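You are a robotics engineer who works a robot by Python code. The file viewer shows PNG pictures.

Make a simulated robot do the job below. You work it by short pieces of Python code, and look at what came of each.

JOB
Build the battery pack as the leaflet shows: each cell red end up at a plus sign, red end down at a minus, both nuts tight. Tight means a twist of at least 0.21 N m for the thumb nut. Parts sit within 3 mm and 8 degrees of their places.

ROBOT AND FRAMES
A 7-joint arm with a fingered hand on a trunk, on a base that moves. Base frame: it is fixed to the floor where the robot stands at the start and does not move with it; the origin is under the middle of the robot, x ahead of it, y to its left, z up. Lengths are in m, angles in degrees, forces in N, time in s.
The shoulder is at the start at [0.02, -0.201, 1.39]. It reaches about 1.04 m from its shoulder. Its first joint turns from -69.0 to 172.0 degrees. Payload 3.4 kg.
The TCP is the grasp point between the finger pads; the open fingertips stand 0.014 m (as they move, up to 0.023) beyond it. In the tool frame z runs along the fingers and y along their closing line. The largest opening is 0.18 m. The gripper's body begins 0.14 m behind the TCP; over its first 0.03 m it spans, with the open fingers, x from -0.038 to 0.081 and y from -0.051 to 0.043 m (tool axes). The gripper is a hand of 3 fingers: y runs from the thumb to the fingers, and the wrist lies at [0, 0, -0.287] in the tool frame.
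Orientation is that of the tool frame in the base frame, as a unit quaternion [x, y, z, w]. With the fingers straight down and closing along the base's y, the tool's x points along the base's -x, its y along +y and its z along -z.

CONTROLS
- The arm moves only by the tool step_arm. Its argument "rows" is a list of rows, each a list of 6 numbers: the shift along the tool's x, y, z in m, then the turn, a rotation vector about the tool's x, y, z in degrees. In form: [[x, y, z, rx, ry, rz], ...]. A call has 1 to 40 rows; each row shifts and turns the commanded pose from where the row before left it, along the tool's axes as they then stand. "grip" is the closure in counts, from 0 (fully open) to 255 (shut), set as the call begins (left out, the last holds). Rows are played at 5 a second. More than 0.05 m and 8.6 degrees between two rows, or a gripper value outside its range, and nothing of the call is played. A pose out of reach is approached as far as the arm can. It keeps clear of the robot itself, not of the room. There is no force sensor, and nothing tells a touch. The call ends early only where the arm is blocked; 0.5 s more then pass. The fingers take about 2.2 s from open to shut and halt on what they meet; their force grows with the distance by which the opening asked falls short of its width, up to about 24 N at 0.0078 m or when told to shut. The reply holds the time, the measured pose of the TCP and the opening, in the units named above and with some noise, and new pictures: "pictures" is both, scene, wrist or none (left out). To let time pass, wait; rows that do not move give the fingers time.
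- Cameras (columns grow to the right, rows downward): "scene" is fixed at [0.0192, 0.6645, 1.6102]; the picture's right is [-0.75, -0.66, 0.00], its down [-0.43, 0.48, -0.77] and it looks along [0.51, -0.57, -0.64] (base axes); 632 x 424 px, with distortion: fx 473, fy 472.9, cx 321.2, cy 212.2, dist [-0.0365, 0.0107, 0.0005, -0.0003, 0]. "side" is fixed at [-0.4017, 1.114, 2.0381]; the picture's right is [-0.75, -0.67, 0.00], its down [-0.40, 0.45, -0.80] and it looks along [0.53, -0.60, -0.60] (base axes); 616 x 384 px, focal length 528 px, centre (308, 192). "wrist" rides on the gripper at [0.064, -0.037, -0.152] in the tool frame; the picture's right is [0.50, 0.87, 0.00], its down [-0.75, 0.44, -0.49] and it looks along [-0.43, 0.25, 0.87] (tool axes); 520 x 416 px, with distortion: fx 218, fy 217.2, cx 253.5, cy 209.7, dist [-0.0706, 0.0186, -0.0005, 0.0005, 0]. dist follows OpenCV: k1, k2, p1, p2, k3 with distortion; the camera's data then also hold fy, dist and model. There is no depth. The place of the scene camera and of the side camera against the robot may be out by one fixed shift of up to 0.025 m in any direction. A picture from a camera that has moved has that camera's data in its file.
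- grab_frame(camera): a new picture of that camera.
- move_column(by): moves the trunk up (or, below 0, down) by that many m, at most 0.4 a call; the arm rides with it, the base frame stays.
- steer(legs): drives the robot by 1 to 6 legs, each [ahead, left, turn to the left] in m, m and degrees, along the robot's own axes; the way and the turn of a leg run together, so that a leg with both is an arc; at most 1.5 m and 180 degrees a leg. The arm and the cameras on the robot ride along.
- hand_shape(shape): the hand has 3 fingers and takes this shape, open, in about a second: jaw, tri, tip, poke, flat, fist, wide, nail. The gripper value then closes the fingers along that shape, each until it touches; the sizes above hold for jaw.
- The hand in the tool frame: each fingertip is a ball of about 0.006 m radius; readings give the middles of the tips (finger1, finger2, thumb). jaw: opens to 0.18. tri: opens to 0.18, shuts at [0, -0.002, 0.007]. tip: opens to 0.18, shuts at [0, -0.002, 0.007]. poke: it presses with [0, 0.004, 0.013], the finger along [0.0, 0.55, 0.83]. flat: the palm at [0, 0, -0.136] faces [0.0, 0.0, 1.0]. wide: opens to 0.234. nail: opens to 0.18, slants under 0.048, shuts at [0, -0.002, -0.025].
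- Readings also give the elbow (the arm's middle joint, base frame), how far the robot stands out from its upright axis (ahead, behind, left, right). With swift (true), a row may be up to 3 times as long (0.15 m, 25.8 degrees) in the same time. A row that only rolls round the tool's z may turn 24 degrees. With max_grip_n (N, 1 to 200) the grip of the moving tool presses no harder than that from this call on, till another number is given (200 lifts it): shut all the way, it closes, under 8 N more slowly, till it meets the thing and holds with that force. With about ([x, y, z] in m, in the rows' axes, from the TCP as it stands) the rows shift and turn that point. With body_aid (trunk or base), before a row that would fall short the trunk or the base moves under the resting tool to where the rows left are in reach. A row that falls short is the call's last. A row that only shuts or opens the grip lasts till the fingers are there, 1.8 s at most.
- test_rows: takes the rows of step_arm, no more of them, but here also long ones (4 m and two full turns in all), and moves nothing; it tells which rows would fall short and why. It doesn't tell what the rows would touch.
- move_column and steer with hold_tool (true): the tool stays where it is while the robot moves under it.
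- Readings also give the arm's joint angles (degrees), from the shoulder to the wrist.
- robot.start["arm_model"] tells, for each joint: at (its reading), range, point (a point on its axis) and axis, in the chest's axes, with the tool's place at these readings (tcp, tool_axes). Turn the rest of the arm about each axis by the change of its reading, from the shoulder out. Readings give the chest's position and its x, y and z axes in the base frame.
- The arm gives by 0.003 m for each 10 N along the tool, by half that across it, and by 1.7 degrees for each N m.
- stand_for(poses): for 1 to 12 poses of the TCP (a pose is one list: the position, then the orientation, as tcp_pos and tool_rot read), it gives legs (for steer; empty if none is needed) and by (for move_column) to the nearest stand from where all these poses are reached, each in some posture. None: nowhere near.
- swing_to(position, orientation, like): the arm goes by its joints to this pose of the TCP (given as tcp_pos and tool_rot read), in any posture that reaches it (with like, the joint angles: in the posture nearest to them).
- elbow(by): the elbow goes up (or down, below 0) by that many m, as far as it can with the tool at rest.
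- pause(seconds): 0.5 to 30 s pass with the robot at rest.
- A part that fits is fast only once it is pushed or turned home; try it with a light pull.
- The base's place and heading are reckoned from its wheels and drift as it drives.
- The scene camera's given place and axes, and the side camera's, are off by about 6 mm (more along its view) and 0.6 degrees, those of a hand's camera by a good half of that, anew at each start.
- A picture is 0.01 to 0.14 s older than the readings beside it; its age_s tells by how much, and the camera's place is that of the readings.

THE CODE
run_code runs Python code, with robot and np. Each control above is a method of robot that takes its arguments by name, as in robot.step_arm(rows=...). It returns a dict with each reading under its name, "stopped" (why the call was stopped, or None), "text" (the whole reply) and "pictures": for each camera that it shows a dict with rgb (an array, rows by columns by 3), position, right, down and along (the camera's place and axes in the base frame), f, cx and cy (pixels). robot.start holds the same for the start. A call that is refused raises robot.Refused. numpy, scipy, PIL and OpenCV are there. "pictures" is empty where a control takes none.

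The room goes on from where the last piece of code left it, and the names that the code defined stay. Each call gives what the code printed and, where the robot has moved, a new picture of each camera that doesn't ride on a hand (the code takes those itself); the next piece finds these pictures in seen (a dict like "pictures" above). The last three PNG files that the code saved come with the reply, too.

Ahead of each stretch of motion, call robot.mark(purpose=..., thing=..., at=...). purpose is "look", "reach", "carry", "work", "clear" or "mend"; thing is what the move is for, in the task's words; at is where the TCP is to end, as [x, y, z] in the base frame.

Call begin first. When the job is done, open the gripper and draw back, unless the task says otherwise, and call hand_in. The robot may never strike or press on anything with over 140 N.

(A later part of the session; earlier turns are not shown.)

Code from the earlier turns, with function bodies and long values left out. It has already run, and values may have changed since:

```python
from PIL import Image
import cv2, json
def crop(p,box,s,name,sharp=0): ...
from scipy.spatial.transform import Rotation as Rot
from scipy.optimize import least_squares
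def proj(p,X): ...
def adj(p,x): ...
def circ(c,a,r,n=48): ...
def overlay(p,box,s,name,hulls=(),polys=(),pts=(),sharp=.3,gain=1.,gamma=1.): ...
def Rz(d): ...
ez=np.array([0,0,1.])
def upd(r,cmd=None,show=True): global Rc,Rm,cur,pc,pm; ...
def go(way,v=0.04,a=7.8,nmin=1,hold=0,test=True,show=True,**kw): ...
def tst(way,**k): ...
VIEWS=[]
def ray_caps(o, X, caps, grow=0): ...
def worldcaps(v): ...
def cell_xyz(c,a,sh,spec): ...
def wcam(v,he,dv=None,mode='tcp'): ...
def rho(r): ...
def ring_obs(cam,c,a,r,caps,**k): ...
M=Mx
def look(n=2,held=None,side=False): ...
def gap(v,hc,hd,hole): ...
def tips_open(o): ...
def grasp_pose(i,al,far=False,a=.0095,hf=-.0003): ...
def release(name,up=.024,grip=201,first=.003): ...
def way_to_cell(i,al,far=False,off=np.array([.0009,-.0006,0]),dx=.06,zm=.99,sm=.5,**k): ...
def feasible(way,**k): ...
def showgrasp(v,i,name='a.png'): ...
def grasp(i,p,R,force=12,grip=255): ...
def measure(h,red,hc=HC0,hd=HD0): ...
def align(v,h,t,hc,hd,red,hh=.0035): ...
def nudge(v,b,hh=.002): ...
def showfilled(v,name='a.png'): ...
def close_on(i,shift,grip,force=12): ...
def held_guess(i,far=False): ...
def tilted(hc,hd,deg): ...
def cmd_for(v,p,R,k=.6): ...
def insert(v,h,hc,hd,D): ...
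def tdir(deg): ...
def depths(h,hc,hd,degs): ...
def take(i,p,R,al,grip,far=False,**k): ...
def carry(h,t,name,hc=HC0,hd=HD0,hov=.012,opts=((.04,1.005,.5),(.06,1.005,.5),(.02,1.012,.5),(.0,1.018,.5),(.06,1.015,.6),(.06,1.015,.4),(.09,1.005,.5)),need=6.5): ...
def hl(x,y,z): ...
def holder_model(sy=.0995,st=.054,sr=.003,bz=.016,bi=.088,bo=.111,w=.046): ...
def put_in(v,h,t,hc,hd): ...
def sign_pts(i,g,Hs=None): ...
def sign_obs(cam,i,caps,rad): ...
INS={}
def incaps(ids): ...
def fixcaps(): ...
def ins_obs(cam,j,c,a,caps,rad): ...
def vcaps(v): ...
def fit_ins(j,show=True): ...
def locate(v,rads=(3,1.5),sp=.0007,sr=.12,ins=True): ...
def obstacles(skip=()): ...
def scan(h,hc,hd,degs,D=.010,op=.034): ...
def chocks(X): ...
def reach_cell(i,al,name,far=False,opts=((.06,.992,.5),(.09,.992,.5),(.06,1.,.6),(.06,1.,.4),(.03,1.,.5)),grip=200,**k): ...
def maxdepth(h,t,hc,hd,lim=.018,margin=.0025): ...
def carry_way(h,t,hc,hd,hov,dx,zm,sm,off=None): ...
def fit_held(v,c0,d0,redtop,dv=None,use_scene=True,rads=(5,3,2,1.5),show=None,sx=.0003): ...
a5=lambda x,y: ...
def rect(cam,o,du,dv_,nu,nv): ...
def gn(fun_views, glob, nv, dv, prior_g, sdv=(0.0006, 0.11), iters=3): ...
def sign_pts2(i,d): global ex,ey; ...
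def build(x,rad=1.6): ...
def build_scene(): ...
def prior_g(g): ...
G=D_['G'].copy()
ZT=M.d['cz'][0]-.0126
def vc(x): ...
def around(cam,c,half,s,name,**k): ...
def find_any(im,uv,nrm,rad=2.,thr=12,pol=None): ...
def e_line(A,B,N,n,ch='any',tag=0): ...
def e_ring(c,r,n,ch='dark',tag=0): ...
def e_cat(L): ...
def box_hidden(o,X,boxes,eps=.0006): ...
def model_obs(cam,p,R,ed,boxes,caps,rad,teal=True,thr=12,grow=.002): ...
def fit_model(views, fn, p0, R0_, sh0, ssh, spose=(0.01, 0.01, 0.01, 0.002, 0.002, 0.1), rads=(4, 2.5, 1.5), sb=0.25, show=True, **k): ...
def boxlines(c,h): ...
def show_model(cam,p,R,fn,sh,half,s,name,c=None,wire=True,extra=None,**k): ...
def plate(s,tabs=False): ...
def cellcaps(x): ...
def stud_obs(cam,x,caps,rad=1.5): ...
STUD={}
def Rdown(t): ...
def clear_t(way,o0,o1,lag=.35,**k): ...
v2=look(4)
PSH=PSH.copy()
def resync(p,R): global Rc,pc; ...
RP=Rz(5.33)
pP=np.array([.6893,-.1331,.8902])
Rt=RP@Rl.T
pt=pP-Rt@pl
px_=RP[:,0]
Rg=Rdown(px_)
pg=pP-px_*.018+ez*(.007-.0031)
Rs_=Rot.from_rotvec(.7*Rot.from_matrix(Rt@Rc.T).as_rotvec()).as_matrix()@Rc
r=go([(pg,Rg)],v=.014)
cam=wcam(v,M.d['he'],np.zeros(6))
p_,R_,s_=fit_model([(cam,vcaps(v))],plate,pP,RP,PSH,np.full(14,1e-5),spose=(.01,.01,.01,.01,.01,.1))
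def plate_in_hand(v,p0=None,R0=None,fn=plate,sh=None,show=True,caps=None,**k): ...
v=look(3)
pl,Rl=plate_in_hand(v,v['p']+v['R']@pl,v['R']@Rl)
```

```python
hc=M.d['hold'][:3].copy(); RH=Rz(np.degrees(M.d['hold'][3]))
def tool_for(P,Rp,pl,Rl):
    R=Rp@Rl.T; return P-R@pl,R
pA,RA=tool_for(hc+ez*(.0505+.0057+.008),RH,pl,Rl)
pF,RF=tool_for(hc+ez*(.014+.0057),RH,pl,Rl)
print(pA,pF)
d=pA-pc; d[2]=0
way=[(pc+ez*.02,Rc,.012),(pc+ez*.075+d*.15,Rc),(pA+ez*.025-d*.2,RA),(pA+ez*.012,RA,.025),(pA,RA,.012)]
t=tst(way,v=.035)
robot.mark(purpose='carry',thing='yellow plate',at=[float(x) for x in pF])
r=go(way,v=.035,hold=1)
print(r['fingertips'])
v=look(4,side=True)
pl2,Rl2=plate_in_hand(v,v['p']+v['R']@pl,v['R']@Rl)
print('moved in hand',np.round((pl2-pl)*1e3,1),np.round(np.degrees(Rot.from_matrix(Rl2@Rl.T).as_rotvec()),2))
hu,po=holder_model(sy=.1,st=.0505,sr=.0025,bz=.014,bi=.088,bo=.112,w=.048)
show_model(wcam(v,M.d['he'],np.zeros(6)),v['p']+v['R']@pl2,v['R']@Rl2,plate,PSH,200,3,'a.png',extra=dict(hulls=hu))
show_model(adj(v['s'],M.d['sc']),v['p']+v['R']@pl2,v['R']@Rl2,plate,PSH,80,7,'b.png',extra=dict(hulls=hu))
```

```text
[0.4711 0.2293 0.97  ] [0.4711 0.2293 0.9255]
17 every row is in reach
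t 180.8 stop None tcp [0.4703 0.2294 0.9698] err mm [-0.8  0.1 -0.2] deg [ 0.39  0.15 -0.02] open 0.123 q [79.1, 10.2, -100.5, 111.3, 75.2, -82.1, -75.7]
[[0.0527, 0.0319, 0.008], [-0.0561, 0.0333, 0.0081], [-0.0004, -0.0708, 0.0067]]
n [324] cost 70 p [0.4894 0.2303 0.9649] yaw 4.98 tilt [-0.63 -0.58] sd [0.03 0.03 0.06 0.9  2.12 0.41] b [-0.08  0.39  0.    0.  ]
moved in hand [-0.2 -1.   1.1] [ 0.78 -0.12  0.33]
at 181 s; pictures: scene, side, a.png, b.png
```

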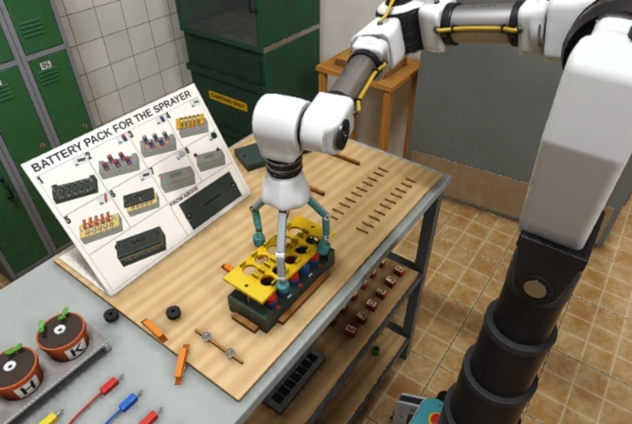

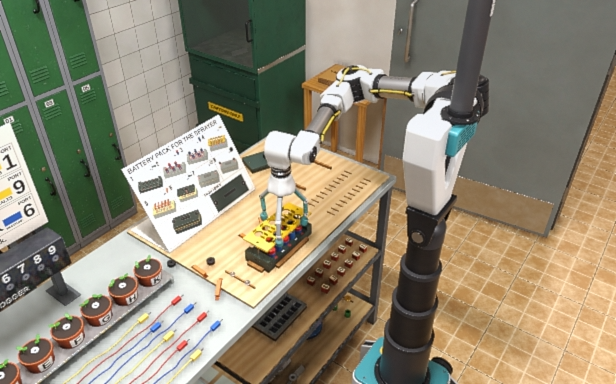

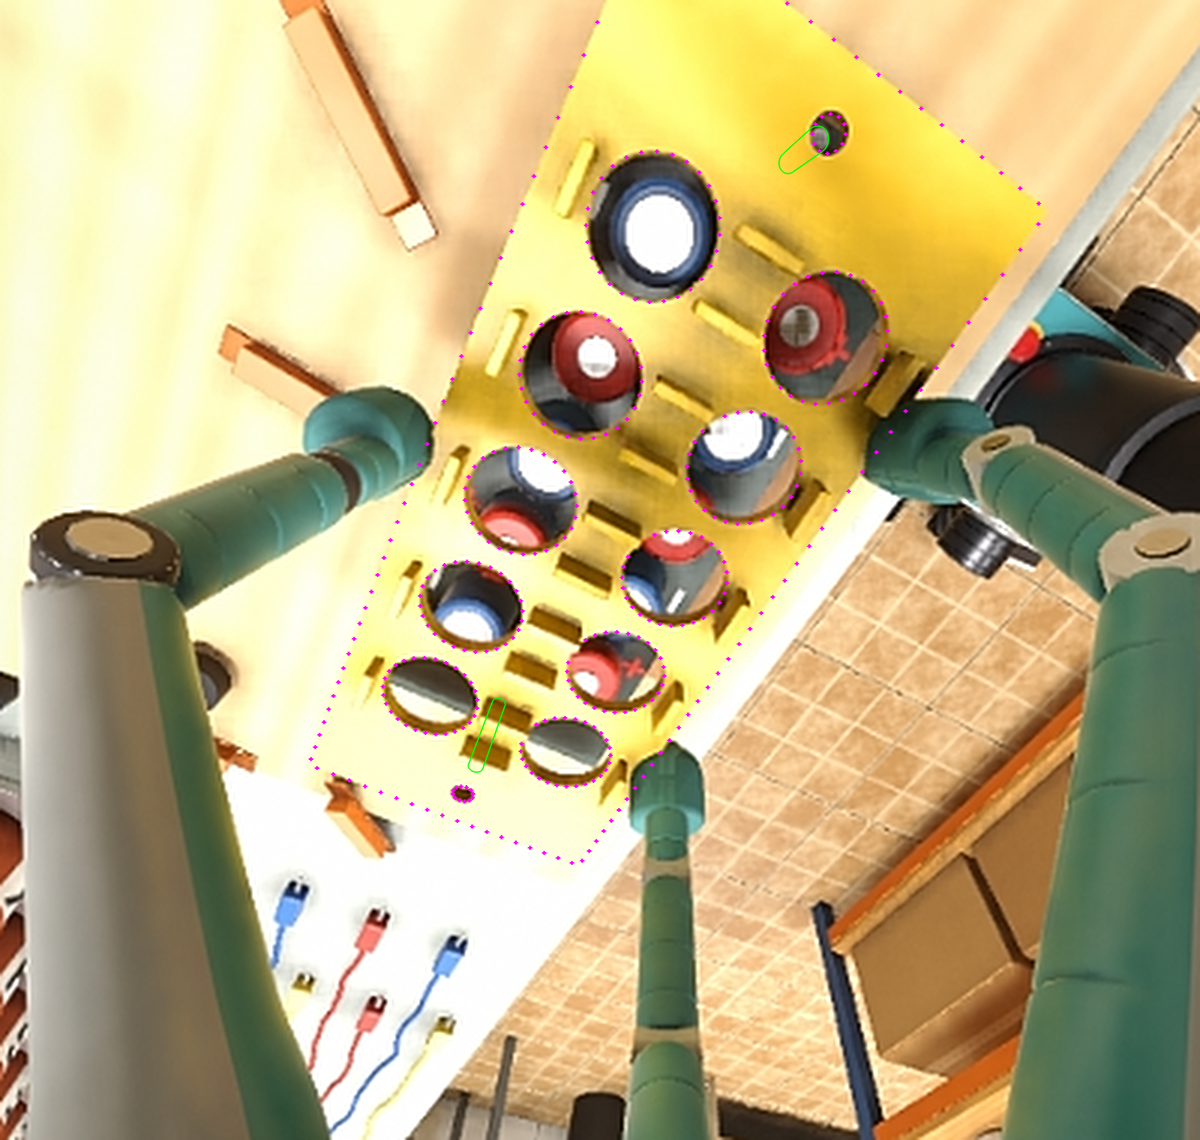

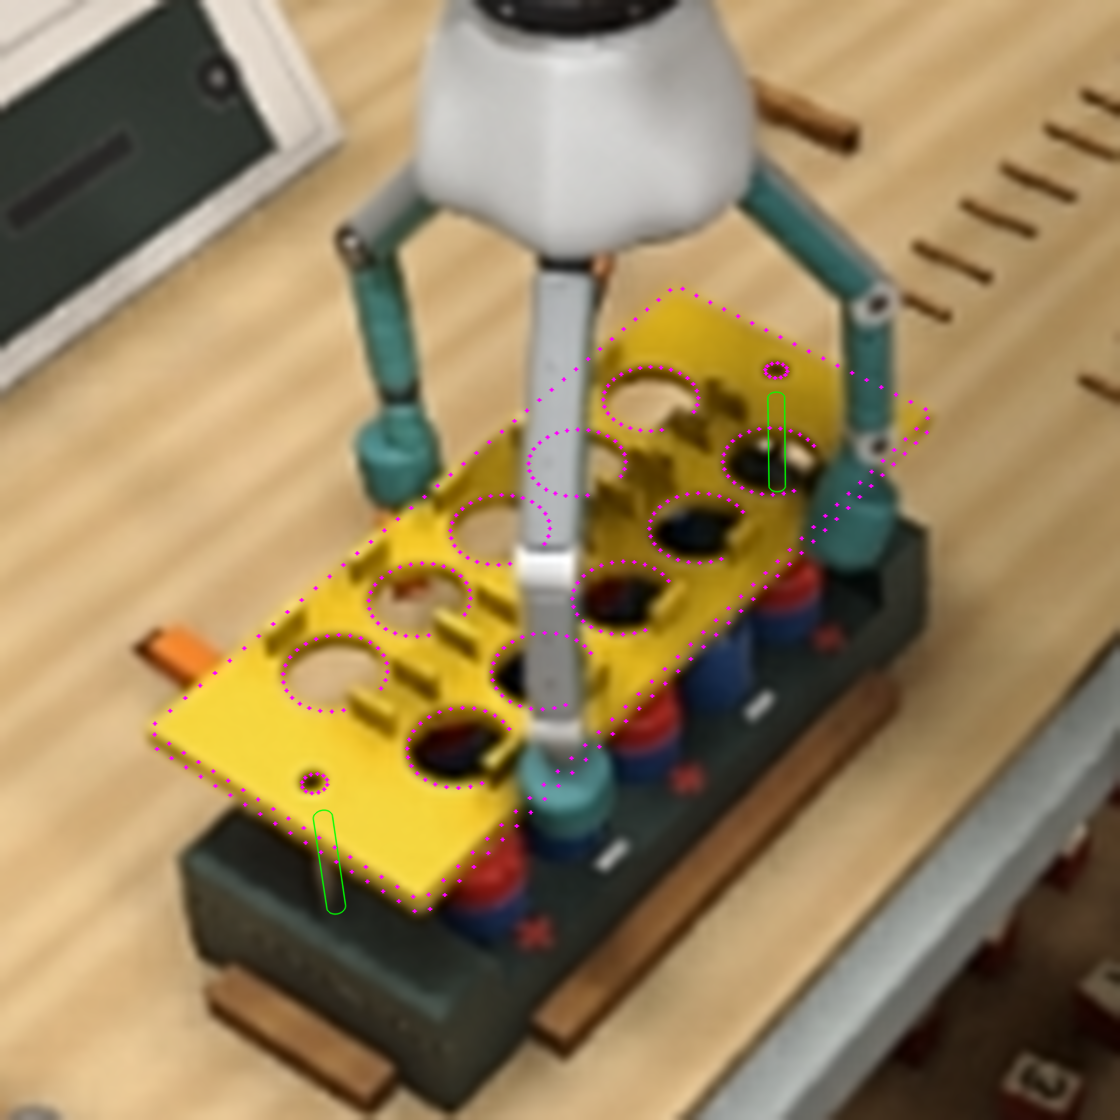

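```python
def plate_hides(o,X,P,Rp,m=.0015):
    ol=Rp.T@(o-P); Xl=(X-P)@Rp; D=Xl-ol; hid=np.zeros(len(X),bool)
    Hc=np.array([[a*.022,(2-i)*.034] for a in (1,-1) for i in range(5)])
    for z in (0,-PSH[2]):
        t=(z-ol[2])/D[:,2]; q=ol[:2]+t[:,None]*D[:,:2]
        inside=(np.abs(q[:,0])<PSH[0]+m)&(np.abs(q[:,1])<PSH[1]+m)&(t<1)
        hole=np.linalg.norm(q[:,None]-Hc[None],axis=2).min(1)<PSH[3]-m
        hid|=inside&~hole
    return hid|box_hidden(ol,Xl,plate(PSH)[1][1:])
_rc=ray_caps if '_rc' not in globals() else _rc
OCC=[]
def ray_caps(o,X,caps,grow=0):
    h=_rc(o,X,caps,grow)
    for f in OCC: h|=f(o,X)
    return h
def locate2(v,pl,Rl,rads=(2.5,1.5),sp=.0007,sr=.15,scene=True):
    x=np.zeros(6); ed,bx=plate(PSH); sc=adj(v['s'],M.d['sc'])
    def PR(x):
        R=Rot.from_rotvec(x[3:]).as_matrix()@v['R']; return v['p']+x[:3]+R@pl,R@Rl
    for rad in rads:
        cam=wcam(v,M.d['he'],x); P,Rp=PR(x); OCC[:]=[lambda o,X:plate_hides(o,X,P,Rp)]; Ob=[]
        for i in range(10):
            o=ins_obs(cam,i,*INS[i],worldcaps(v)+incaps([k for k in range(10) if k!=i])+fixcaps(),rad)
            if o: Ob.append((cell_xyz(*INS[i],M.d['sh'],o[0]),o[1],o[2],M.d['bias'][1]*(o[0][0]<3),.5))
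            o=sign_obs(cam,i,worldcaps(v)+incaps(range(10))+fixcaps(),rad)
            if o: Ob.append((sign_pts(i,G)[0][o[0]],o[1],o[2],0,.35))
        OCC[:]=[]
        m,e,n=model_obs(sc,P,Rp,ed,bx,worldcaps(v),1.5)
        def rs(x):
            cam=wcam(v,M.d['he'],x); r=[(((proj(cam,X)-e_)*n_).sum(1)+b)/s for X,e_,n_,b,s in Ob]
            if scene:
                P,Rp=PR(x); r.append(((proj(sc,P+ed[0][m]@Rp.T)-e)*n).sum(1)/.8)
            return np.r_[rho(np.concatenate(r)),x[:3]/sp,x[3:]/np.radians(sr)]
        o=least_squares(rs,x,x_scale='jac'); x=o.x
    P,Rp=PR(x); v['dv']=x; v['pt']=v['p']+x[:3]; v['Rt']=Rot.from_rotvec(x[3:]).as_matrix()@v['R']
    print('n',[len(q[0]) for q in Ob],m.sum(),'cost %.0f'%o.cost,'dv',np.round(x[:3]*1e3,1),np.round(np.degrees(x[3:]),2))
    print(' plate in holder',np.round(RH.T@(P-hc)*1e3,2),np.round(np.degrees(Rot.from_matrix(RH.T@Rp).as_rotvec()),2),'stud holes',[np.round(RH.T@(P+Rp@[0,s*.1,-PSH[2]]-hl(0,s*.1,.0505))*1e3,2) for s in (1,-1)])
    locate2.Ob=Ob
    return P,Rp
print(STUD, [RH.T@(np.r_[STUD[s][:2],hc[2]]-hc) for s in (1,-1)])
P,Rp=locate2(v,pl2,Rl2,scene=True)
P,Rp=locate2(v,pl2,Rl2,scene=False)
cam=vc(v); box=(190,20,380,200)
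im=overlay(cam,box,7,'a.png',polys=[circ(hl(0,-.1,.0505),ez,.0018)])
for X,e,n,b,s in locate2.Ob:
    for q in proj(cam,X): cv2.circle(im,tuple(int(t) for t in np.round(((q-box[:2]+.5)*7-.5))),2,(0,255,0),-1)
Image.fromarray(im).save('a.png')
around(cam,hl(0,-.1,.0505),16,30,'b.png',polys=[circ(hl(0,-.1,.0505),ez,.0025),circ(P+Rp@[0,-.1,0],ez,.0035),circ(P+Rp@[0,-.1,-.0057],ez,.0035)],gamma=.8)
```

```text
{1: array([0.48  , 0.3295, 0.9021]), -1: array([0.4985, 0.1304, 0.9021])} [array([0.0001, 0.1   , 0.    ]), array([-0. , -0.1,  0. ])]
code24:58: RuntimeWarning: invalid value encountered in arccos
  r,h,b,ch_,rm,rb,hb=sh; b1,b2=basis(a); d=o-c; da=d@a; dr=np.hypot(d@b1,d@b2); t0=np.arctan2(d@b2,d@b1); dt=np.arccos(r/dr)
n [20, 15, 14, 47, 53, 15, 13, 24, 33, 44] 285 cost 121 dv [ 0.4  0.1 -0.2] [0.09 0.03 0.17]
 plate in holder [ 0.62  0.47 62.6 ] [ 0.61 -0.66 -0.18] stud holes [array([1.  , 0.52, 7.48]), array([0.37, 0.54, 5.34])]
n [20, 14, 14, 47, 55, 15, 13, 24, 34, 43] 283 cost 74 dv [ 0.4  0.3 -0.4] [-0.16  0.06  0.22]
 plate in holder [ 0.66  0.72 62.38] [ 0.37 -0.6  -0.13] stud holes [array([0.93, 0.75, 6.83]), array([0.5 , 0.76, 5.55])]
b.png (np.int64(289), np.int64(30), np.int64(321), np.int64(62))
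at 181 s; pictures: a.png, b.png
```

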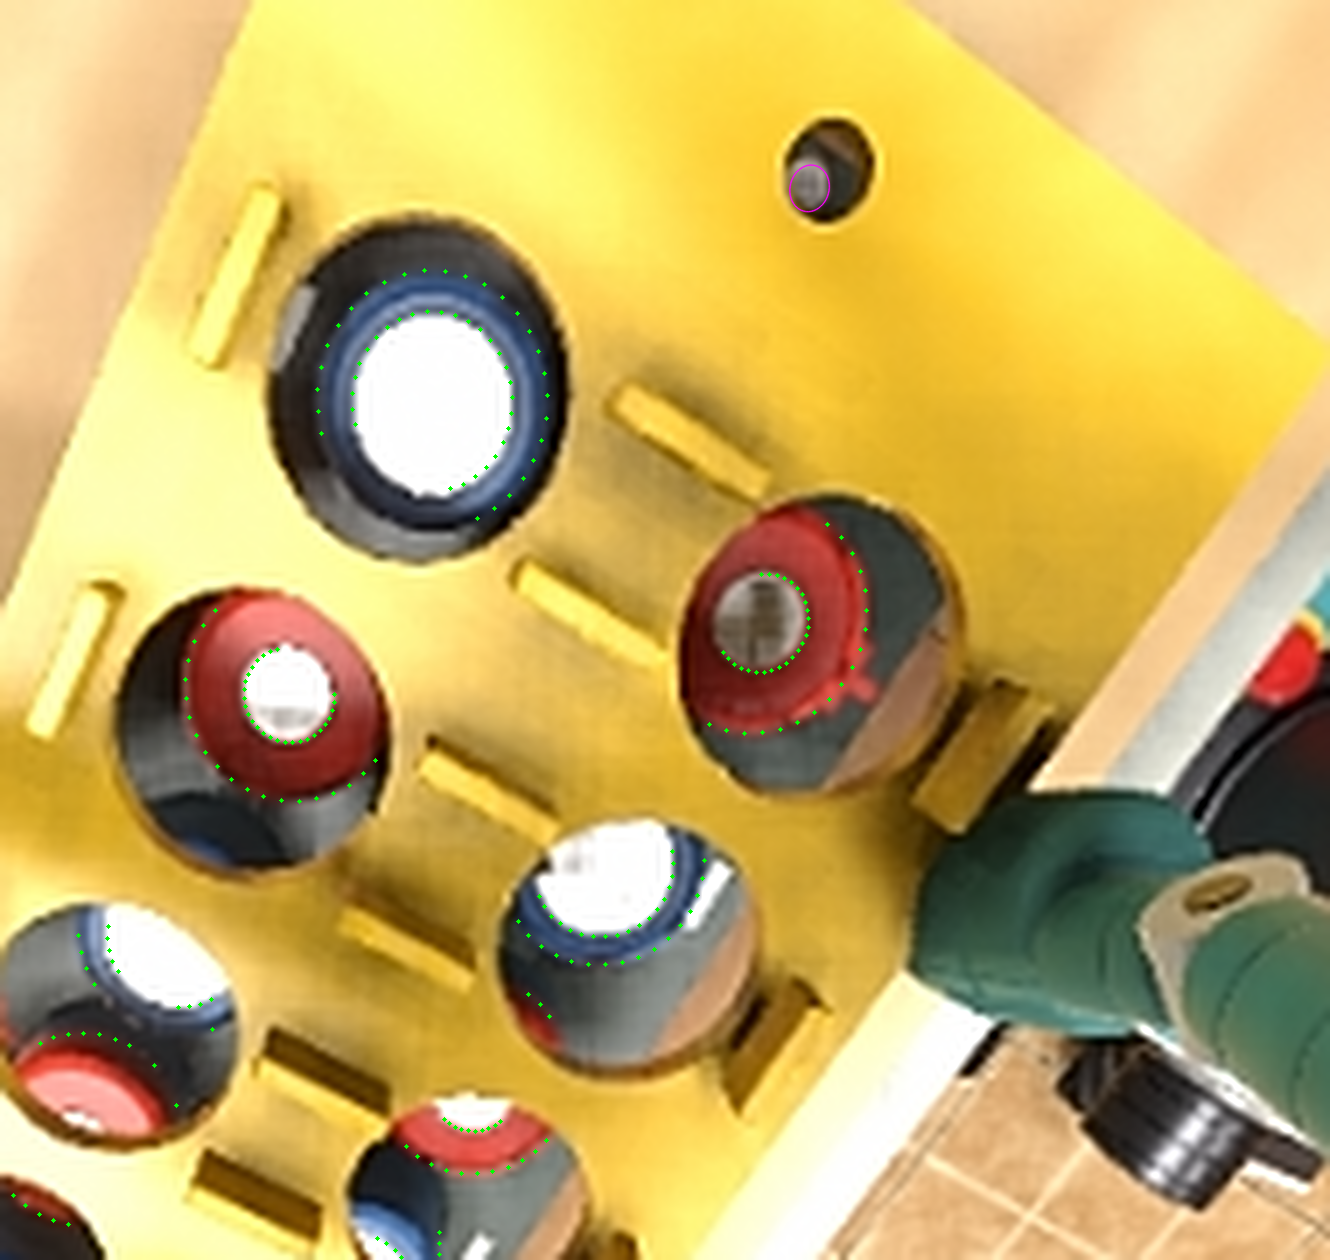

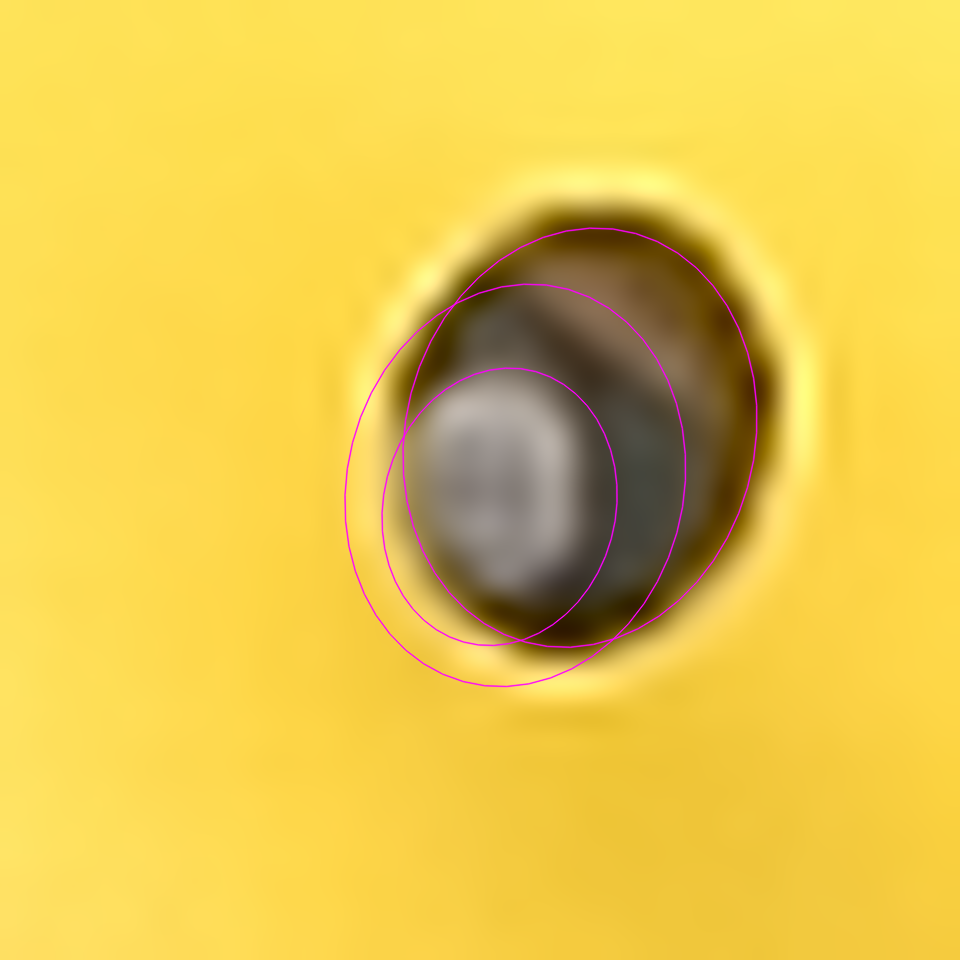

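```python
pl,Rl=pl2,Rl2
resync(v['pt'],Rot.from_rotvec([.001,0,0]).as_matrix()@v['Rt'])
T=lambda h:tool_for(hc+ez*(h+.0057),RH,pl,Rl)
r=go([(*T(.0505+.003),.002),(*T(.0505-.010),.004)],v=.005)
print(r['fingertips'])
v=look(4)
pl2,Rl2=plate_in_hand(v,v['p']+v['R']@pl,v['R']@Rl)
print('moved in hand',np.round((pl2-pl)*1e3,1),np.round(np.degrees(Rot.from_matrix(Rl2@Rl.T).as_rotvec()),2))
P,Rp=locate2(v,pl2,Rl2,scene=False)
show_model(vc(v),P,Rp,plate,PSH,200,3,'a.png',extra=dict(hulls=hu))
```

```text
t 182.2 stop None tcp [0.4703 0.2284 0.9544] err mm [ 0.1 -0.5  1. ] deg [-0.01 -0.24 -0.35] open 0.1239 q [78.0, 9.6, -101.6, 109.9, 74.4, -81.6, -76.2]
[[0.0545, 0.0327, 0.008], [-0.0561, 0.0333, 0.0081], [-0.0004, -0.0708, 0.0067]]
n [324] cost 85 p [0.4898 0.2291 0.9495] yaw 5.20 tilt [-0.04 -0.02] sd [0.03 0.03 0.06 0.93 2.26 0.41] b [-0.12  0.53  0.    0.  ]
moved in hand [ 0.2 -0.4 -0.2] [-0.2  -0.04 -0.21]
n [18, 32, 30, 41, 38, 21, 28, 38, 14, 44] 306 cost 67 dv [ 0.3  0.5 -0.3] [0.07 0.01 0.22]
 plate in holder [ 0.77 -0.3  47.17] [ 0.08 -0.04  0.08] stud holes [array([ 0.64, -0.29, -8.87]), array([ 0.92, -0.29, -9.16])]
at 182 s; pictures: scene, side, a.png
```

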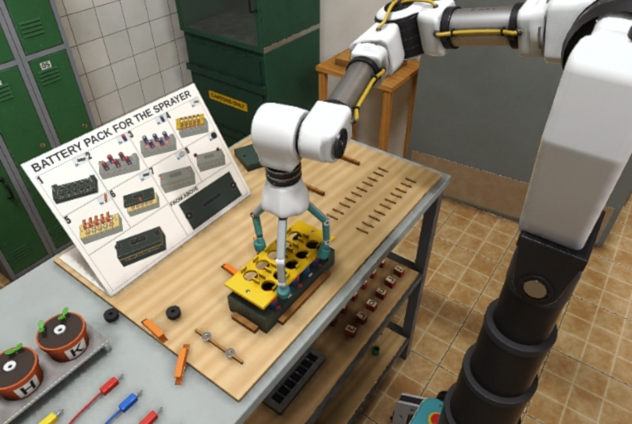

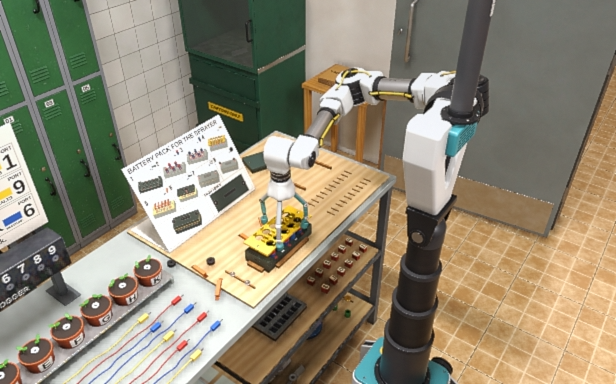

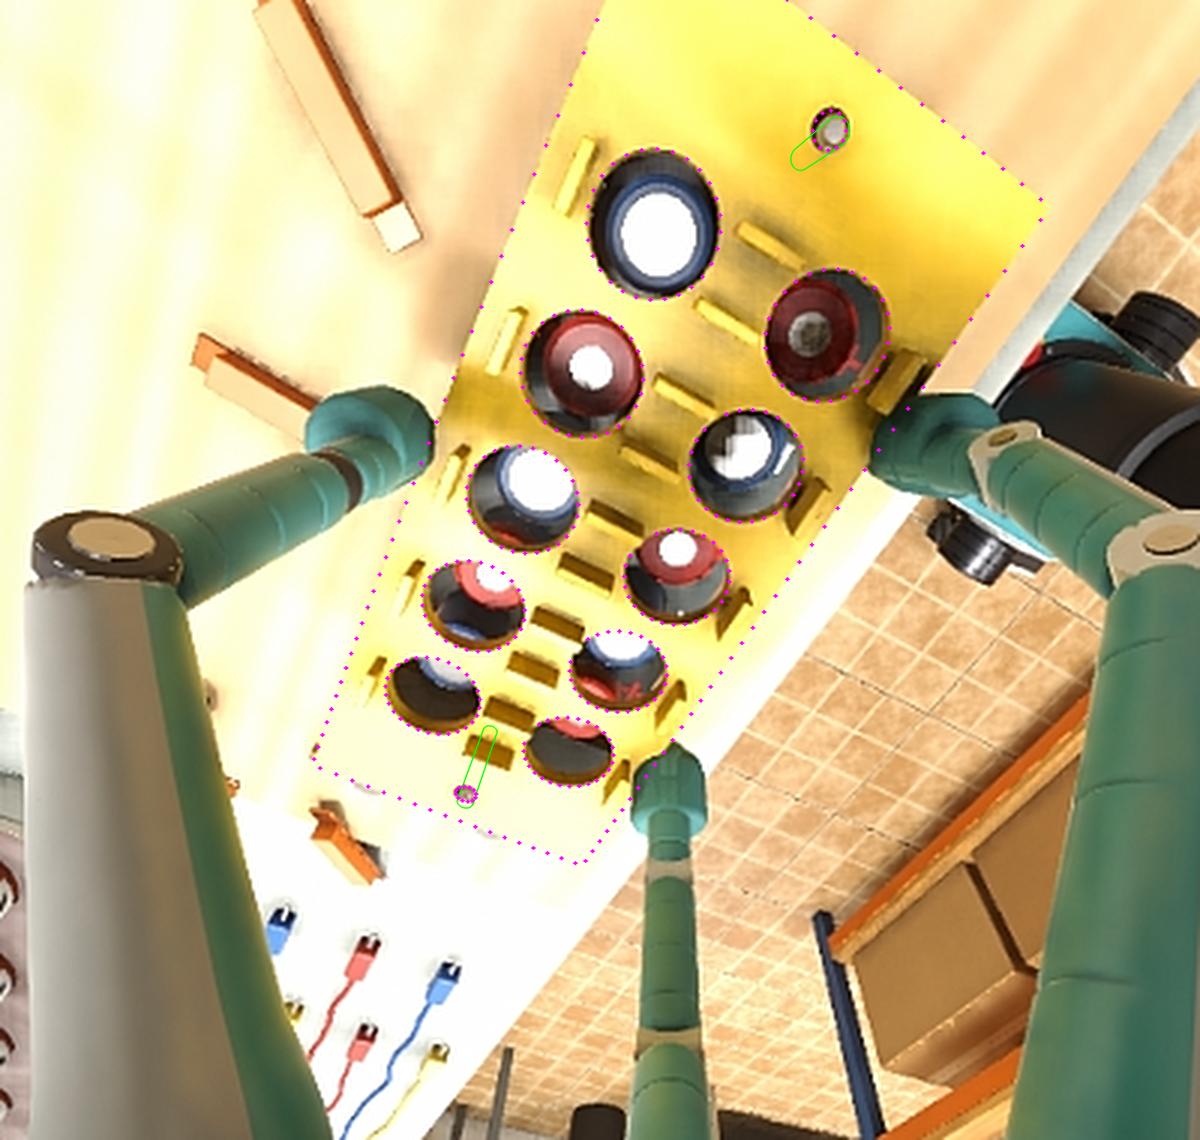

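```python
pl,Rl=pl2,Rl2
resync(v['pt'],v['Rt'])
r=go([(*T(.032),.005),(*T(.0142),.005)],v=.006)
print(r['fingertips'])
v=look(4)
pl2,Rl2=plate_in_hand(v,v['p']+v['R']@pl,v['R']@Rl)
print('moved in hand',np.round((pl2-pl)*1e3,1),np.round(np.degrees(Rot.from_matrix(Rl2@Rl.T).as_rotvec()),2))
P,Rp=locate2(v,pl2,Rl2,scene=False)
show_model(vc(v),P,Rp,plate,PSH,200,3,'a.png',extra=dict(hulls=hu))
around(adj(v['s'],M.d['sc']),hc,70,8,'b.png')
```

```text
t 184.0 stop None tcp [0.4701 0.2292 0.9267] err mm [ 0.3  0.  -0.2] deg [ 0.18 -0.04 -0.14] open 0.1239 q [75.8, 9.3, -103.5, 107.9, 71.8, -79.8, -76.9]
[[0.0545, 0.0327, 0.008], [-0.0561, 0.0333, 0.0081], [-0.0004, -0.0708, 0.0067]]
n [318] cost 120 p [0.4893 0.23   0.9223] yaw 5.16 tilt [ 0.04 -0.45] sd [0.03 0.03 0.07 1.15 2.71 0.44] b [0.21 0.63 0.   0.  ]
moved in hand [-0.1  0.2 -0.5] [-0.06 -0.27  0.03]
n [58, 45, 63, 56, 72, 44, 57, 45, 59, 52] 295 cost 102 dv [ 0.4 -0.3 -0.1] [-0.04  0.11  0.16]
 plate in holder [ 0.45 -0.18 20.11] [ 0.42  0.12 -0.01] stud holes [array([  0.46,  -0.14, -35.34]), array([  0.42,  -0.13, -36.82])]
b.png (np.int64(213), np.int64(206), np.int64(353), np.int64(346))
at 184 s; pictures: scene, side, a.png, b.png
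```

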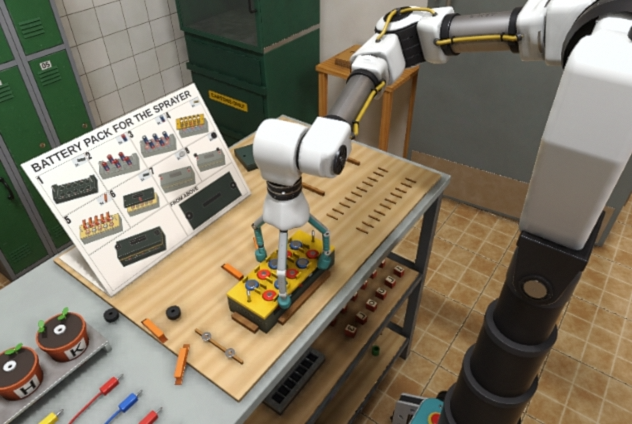

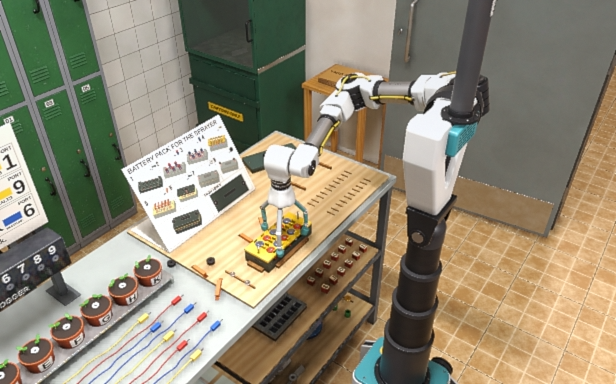

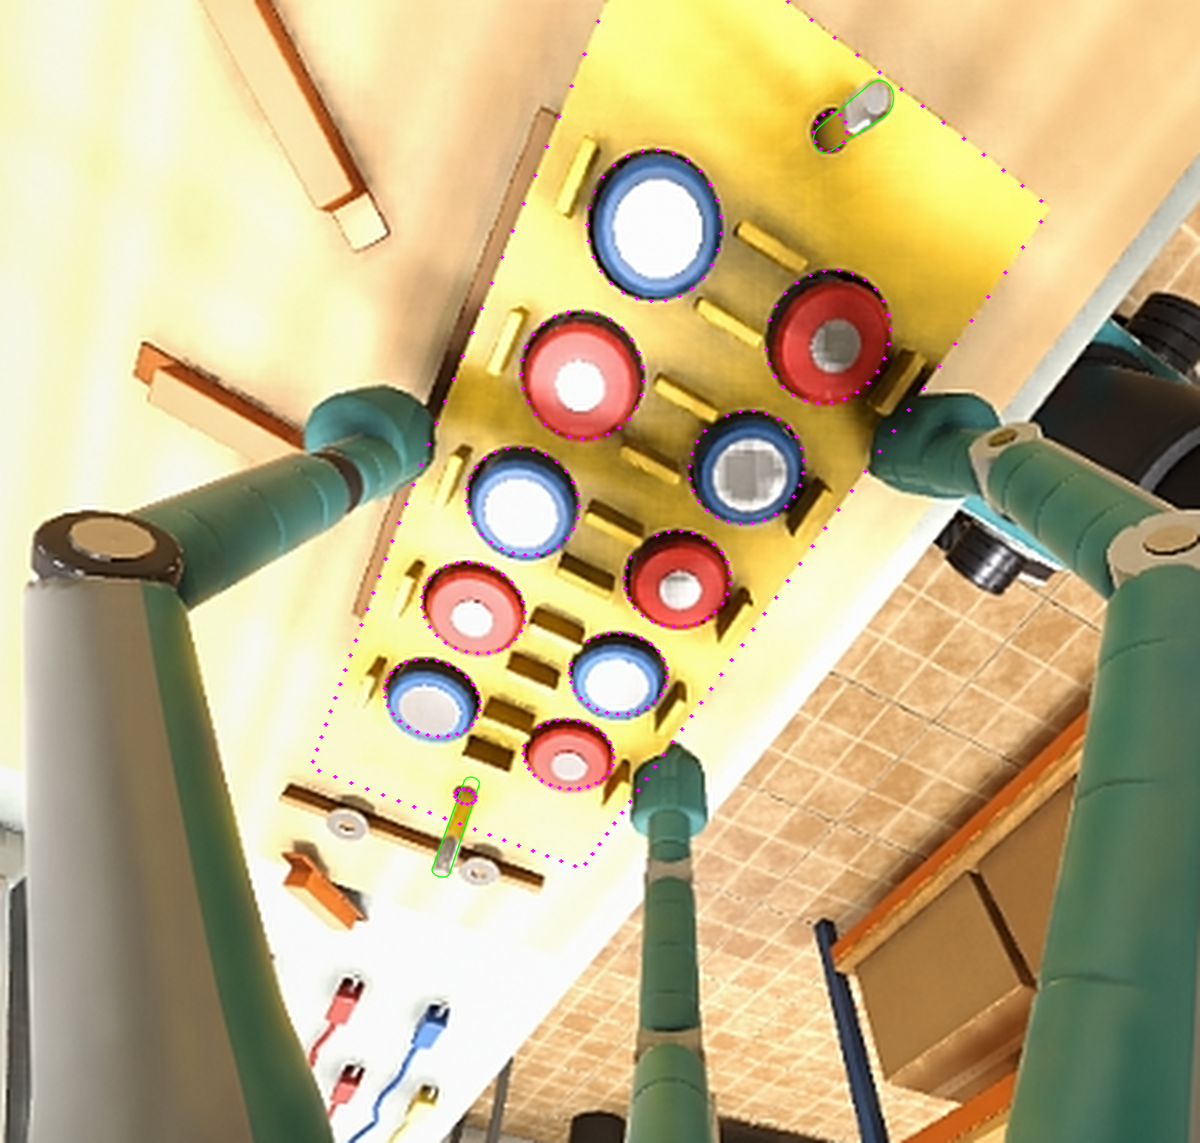

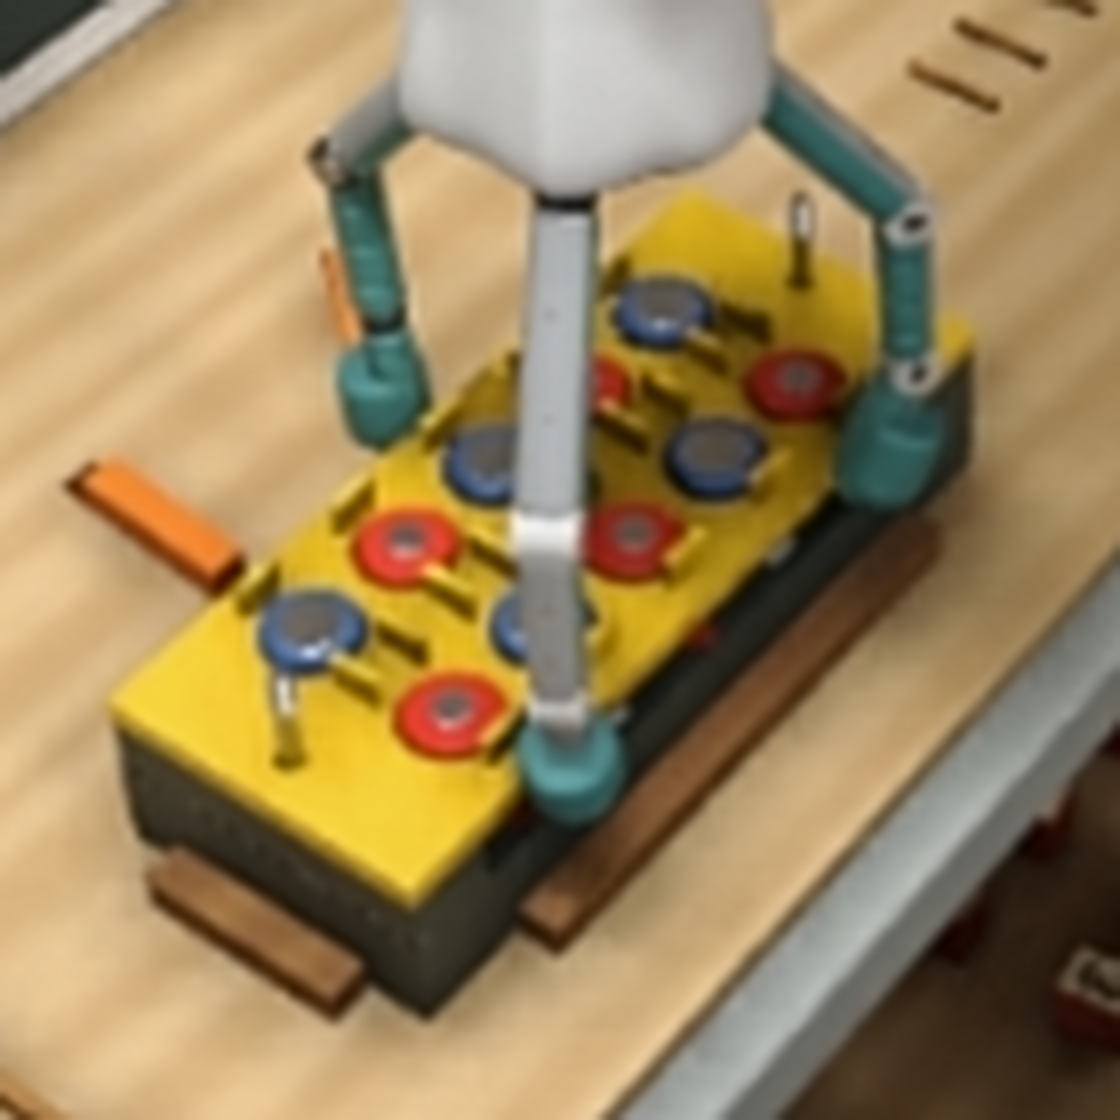

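```python
vS=v
print(len(VIEWS),[ (i,np.round(x['p'],3)) for i,x in enumerate(VIEWS)][-8:])
L0=[(0.651,0.046),(0.607,0.185),(0.587,0.273),(0.589,0.466),(0.488,0.475)]
def cw(x): return vc(x) if 'dv' in x else wcam(x,M.d['he'],np.zeros(6))
def tile(ims,nc,name):
    h=max(i.shape[0] for i in ims); w=max(i.shape[1] for i in ims); nr=-(-len(ims)//nc); out=np.zeros((nr*h,nc*w,3),np.uint8)
    for k,i in enumerate(ims): out[k//nc*h:k//nc*h+i.shape[0],k%nc*w:k%nc*w+i.shape[1]]=i
    Image.fromarray(out).save(name)
def zoom(cam,c,r,px=450,**k):
    c=np.array(c); u=proj(cam,c); d=np.linalg.norm(c-cam['position']); h=int(max(6,r*cam['f']/d)); H,W=cam['rgb'].shape[:2]; u=np.round(u).astype(int)
    box=(int(np.clip(u[0]-h,0,W-2*h)),int(np.clip(u[1]-h,0,H-2*h))); box=box+(box[0]+2*h,box[1]+2*h)
    im=overlay(cam,box,max(1,px//(2*h)),'tmp.jpg',**k); return cv2.resize(im,(px,px),interpolation=cv2.INTER_CUBIC)
def seen_in(c,vs,mind=.5):
    out=[]
    for i,x in enumerate(vs):
        cam=cw(x); d=np.array(c)-cam['position']; D=np.linalg.norm(d)
        if d@cam['along']<mind*D: continue
        u=proj(cam,c)
        if not(15<u[0]<505 and 15<u[1]<401): continue
        if ray_caps(cam['position'],np.array([c]),worldcaps(x),.004)[0]: continue
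        out.append((round(D,3),i))
    return sorted(out)
for l in L0: print(l,seen_in([*l,ZT+.008],VIEWS)[:12])
ims=[]
for l in L0[:3]:
    for D,i in seen_in([*l,ZT+.008],VIEWS)[:3]: ims.append(zoom(cw(VIEWS[i]),[*l,ZT+.005],.06))
tile(ims,3,'a.png')
```

```text
71 [(63, array([0.524, 0.169, 0.95 ])), (64, array([ 0.673, -0.135,  0.934])), (65, array([ 0.673, -0.135,  0.934])), (66, array([ 0.671, -0.135,  0.892])), (67, array([ 0.67 , -0.136,  0.894])), (68, array([0.47 , 0.229, 0.97 ])), (69, array([0.47 , 0.228, 0.954])), (70, array([0.47 , 0.229, 0.927]))]
(0.651, 0.046) [(np.float64(0.298), 66), (np.float64(0.3), 67), (np.float64(0.311), 41), (np.float64(0.323), 64), (np.float64(0.323), 65), (np.float64(0.325), 40), (np.float64(0.334), 13), (np.float64(0.338), 15), (np.float64(0.346), 11), (np.float64(0.346), 14), (np.float64(0.364), 56), (np.float64(0.373), 55)]
(0.607, 0.185) [(np.float64(0.174), 62), (np.float64(0.181), 38), (np.float64(0.196), 61), (np.float64(0.197), 63), (np.float64(0.198), 44), (np.float64(0.201), 37), (np.float64(0.202), 39), (np.float64(0.205), 36), (np.float64(0.208), 60), (np.float64(0.212), 43), (np.float64(0.219), 45), (np.float64(0.219), 70)]
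(0.587, 0.273) [(np.float64(0.195), 38), (np.float64(0.197), 62), (np.float64(0.213), 37), (np.float64(0.215), 39), (np.float64(0.216), 61), (np.float64(0.218), 63), (np.float64(0.219), 36), (np.float64(0.227), 60), (np.float64(0.238), 44), (np.float64(0.255), 45), (np.float64(0.262), 7), (np.float64(0.298), 50)]
(0.589, 0.466) [(np.float64(0.329), 38), (np.float64(0.34), 37), (np.float64(0.342), 7), (np.float64(0.342), 39), (np.float64(0.344), 36), (np.float64(0.353), 8), (np.float64(0.354), 6), (np.float64(0.378), 5), (np.float64(0.391), 44), (np.float64(0.396), 13), (np.float64(0.398), 43), (np.float64(0.401), 10)]
(0.488, 0.475) [(np.float64(0.301), 7), (np.float64(0.312), 32), (np.float64(0.314), 8), (np.float64(0.316), 6), (np.float64(0.321), 31), (np.float64(0.325), 33), (np.float64(0.328), 30), (np.float64(0.331), 50), (np.float64(0.34), 5), (np.float64(0.341), 49), (np.float64(0.345), 51), (np.float64(0.349), 48)]
at 184 s; pictures: a.png
```

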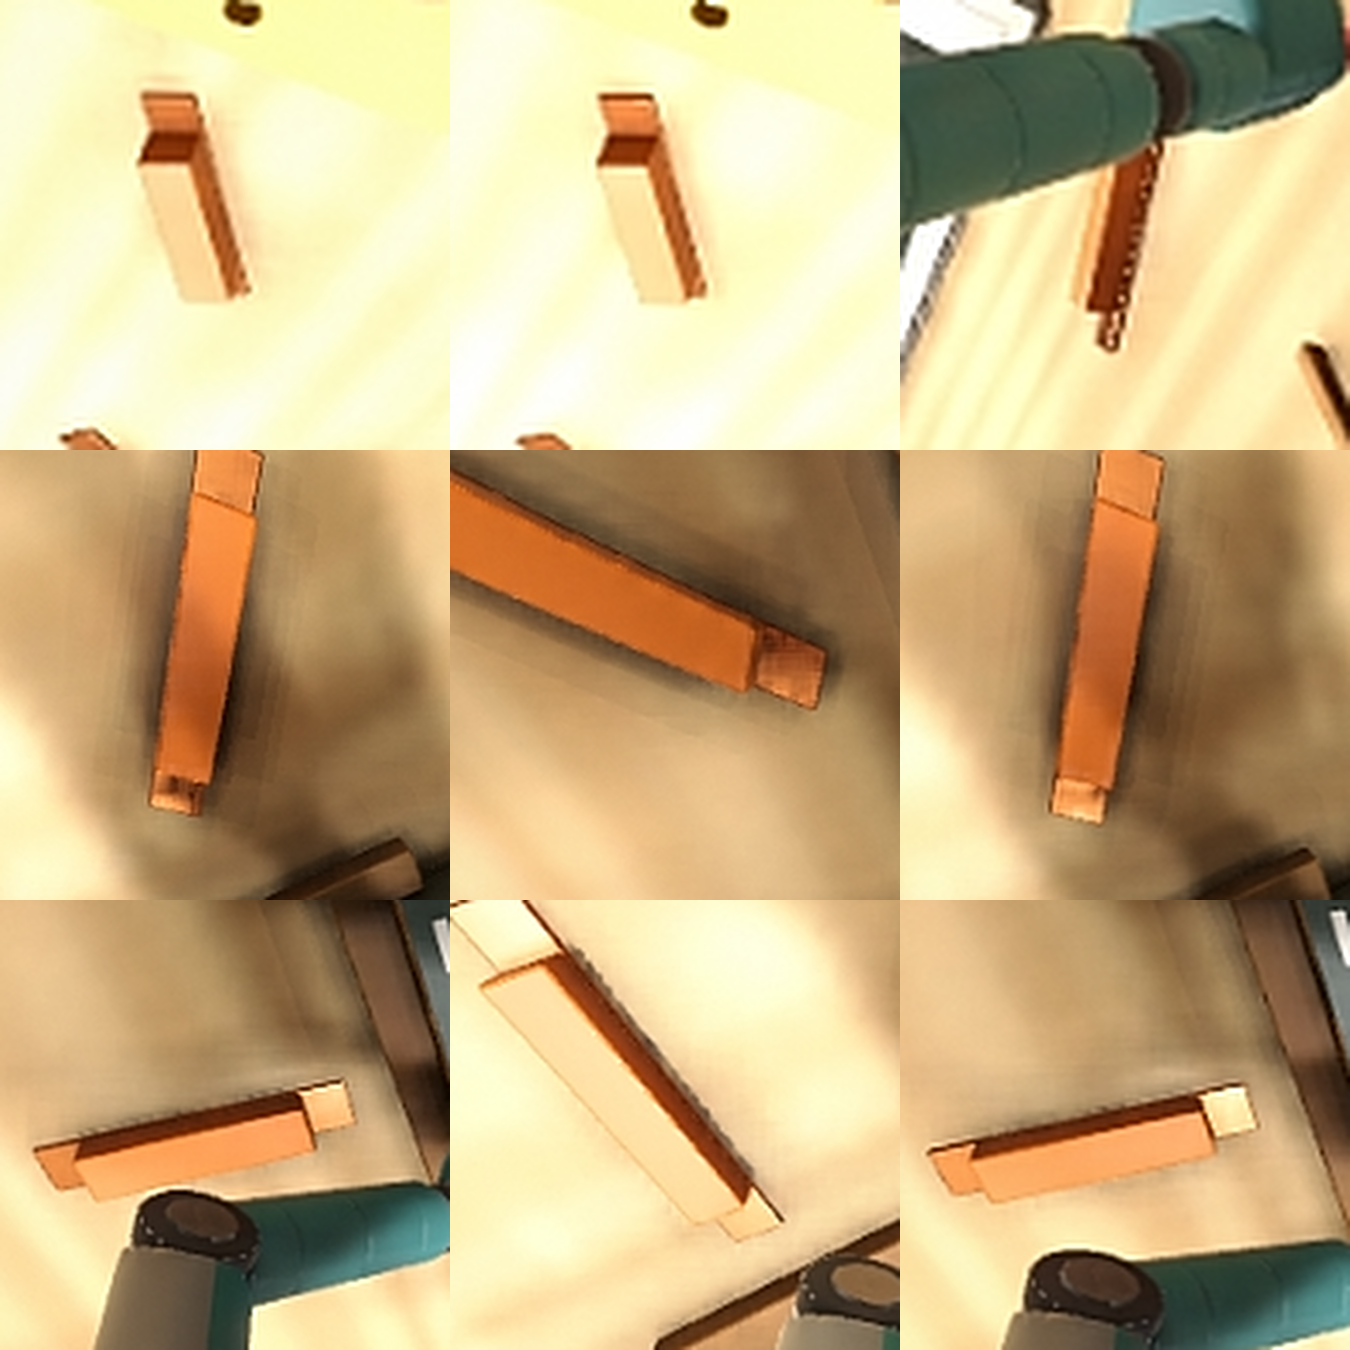

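```python
def linkm(s):
    a,b,t,c,d,h=s; Ls=[]; bx=[(np.array([0,0,t/2]),np.array([a,b,t/2])-.0001),(np.array([0,0,(t+h)/2]),np.array([c,d,(h-t)/2])-.0001)]
    for u in (1,-1):
        Ls+=[e_line([-c,u*d,h],[c,u*d,h],[0,u,0],14),e_line([u*c,-d,h],[u*c,d,h],[u,0,0],4),e_line([u*a,-b,t],[u*a,b,t],[u,0,0],4,tag=1),e_line([-c,u*b,t/2],[c,u*b,t/2],[0,u,0],8,tag=2)]
        for w in (1,-1): Ls+=[e_line([u*(c+.001),w*b,t],[u*(a-.001),w*b,t],[0,w,0],3,tag=1),e_line([u*c,w*d,t+.001],[u*c,w*d,h-.001],[u,w,0],3)]
    return e_cat(Ls),bx
LSH=np.array([.036,.006,.001,.026,.006,.011])
Sc=adj(s_ if isinstance(s_,dict) else VIEWS[63]['s'],M.d['sc'])
Sa=adj(VIEWS[66]['s'],M.d['sc']); Sa['rgbf']=np.mean([VIEWS[i]['s']['rgbf'] for i in (64,65,66,67)],0); Sa['rgb']=np.clip(Sa['rgbf'],0,255).astype(np.uint8)
ims=[]; LP=[]
for l in L0:
    im,X,uv=rect(Sa,np.array([l[0]+.06,l[1]+.06,ZT+.008]),np.array([0,-.12,0]),np.array([-.12,0,0]),400,400)
    im=np.clip(im,0,255); m=((im[...,0]-im[...,2])/(im[...,0]+1)>.62)&(im[...,0]>130)&(im[...,1]<.66*im[...,0])
    n,lab,st,ce=cv2.connectedComponentsWithStats(m.astype(np.uint8)); k=1+np.argmax(st[1:,4]); Q=X[(lab==k).ravel()]
    c=Q.mean(0); w,V=np.linalg.eigh(np.cov(Q[:,:2].T)); yaw=np.degrees(np.arctan2(V[1,1],V[0,1])); yaw=(yaw+90)%180-90
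    print(np.round(c,4),round(yaw,1),np.round(np.sqrt(w*12),4)); LP.append((np.r_[c[:2],ZT],Rz(yaw))); ims.append(im.astype(np.uint8))
tile(ims,3,'a.png')
```

```text
[0.6556 0.047  0.8804] -55.1 [0.013  0.0505]
[0.61   0.1902 0.8804] -34.1 [0.0103 0.0606]
[0.5948 0.2782 0.8804] -0.1 [0.0146 0.0522]
[0.5919 0.4736 0.8804] -0.7 [0.0116 0.068 ]
[0.4964 0.481  0.8804] -48.0 [0.0116 0.0718]
at 184 s; pictures: a.png
```

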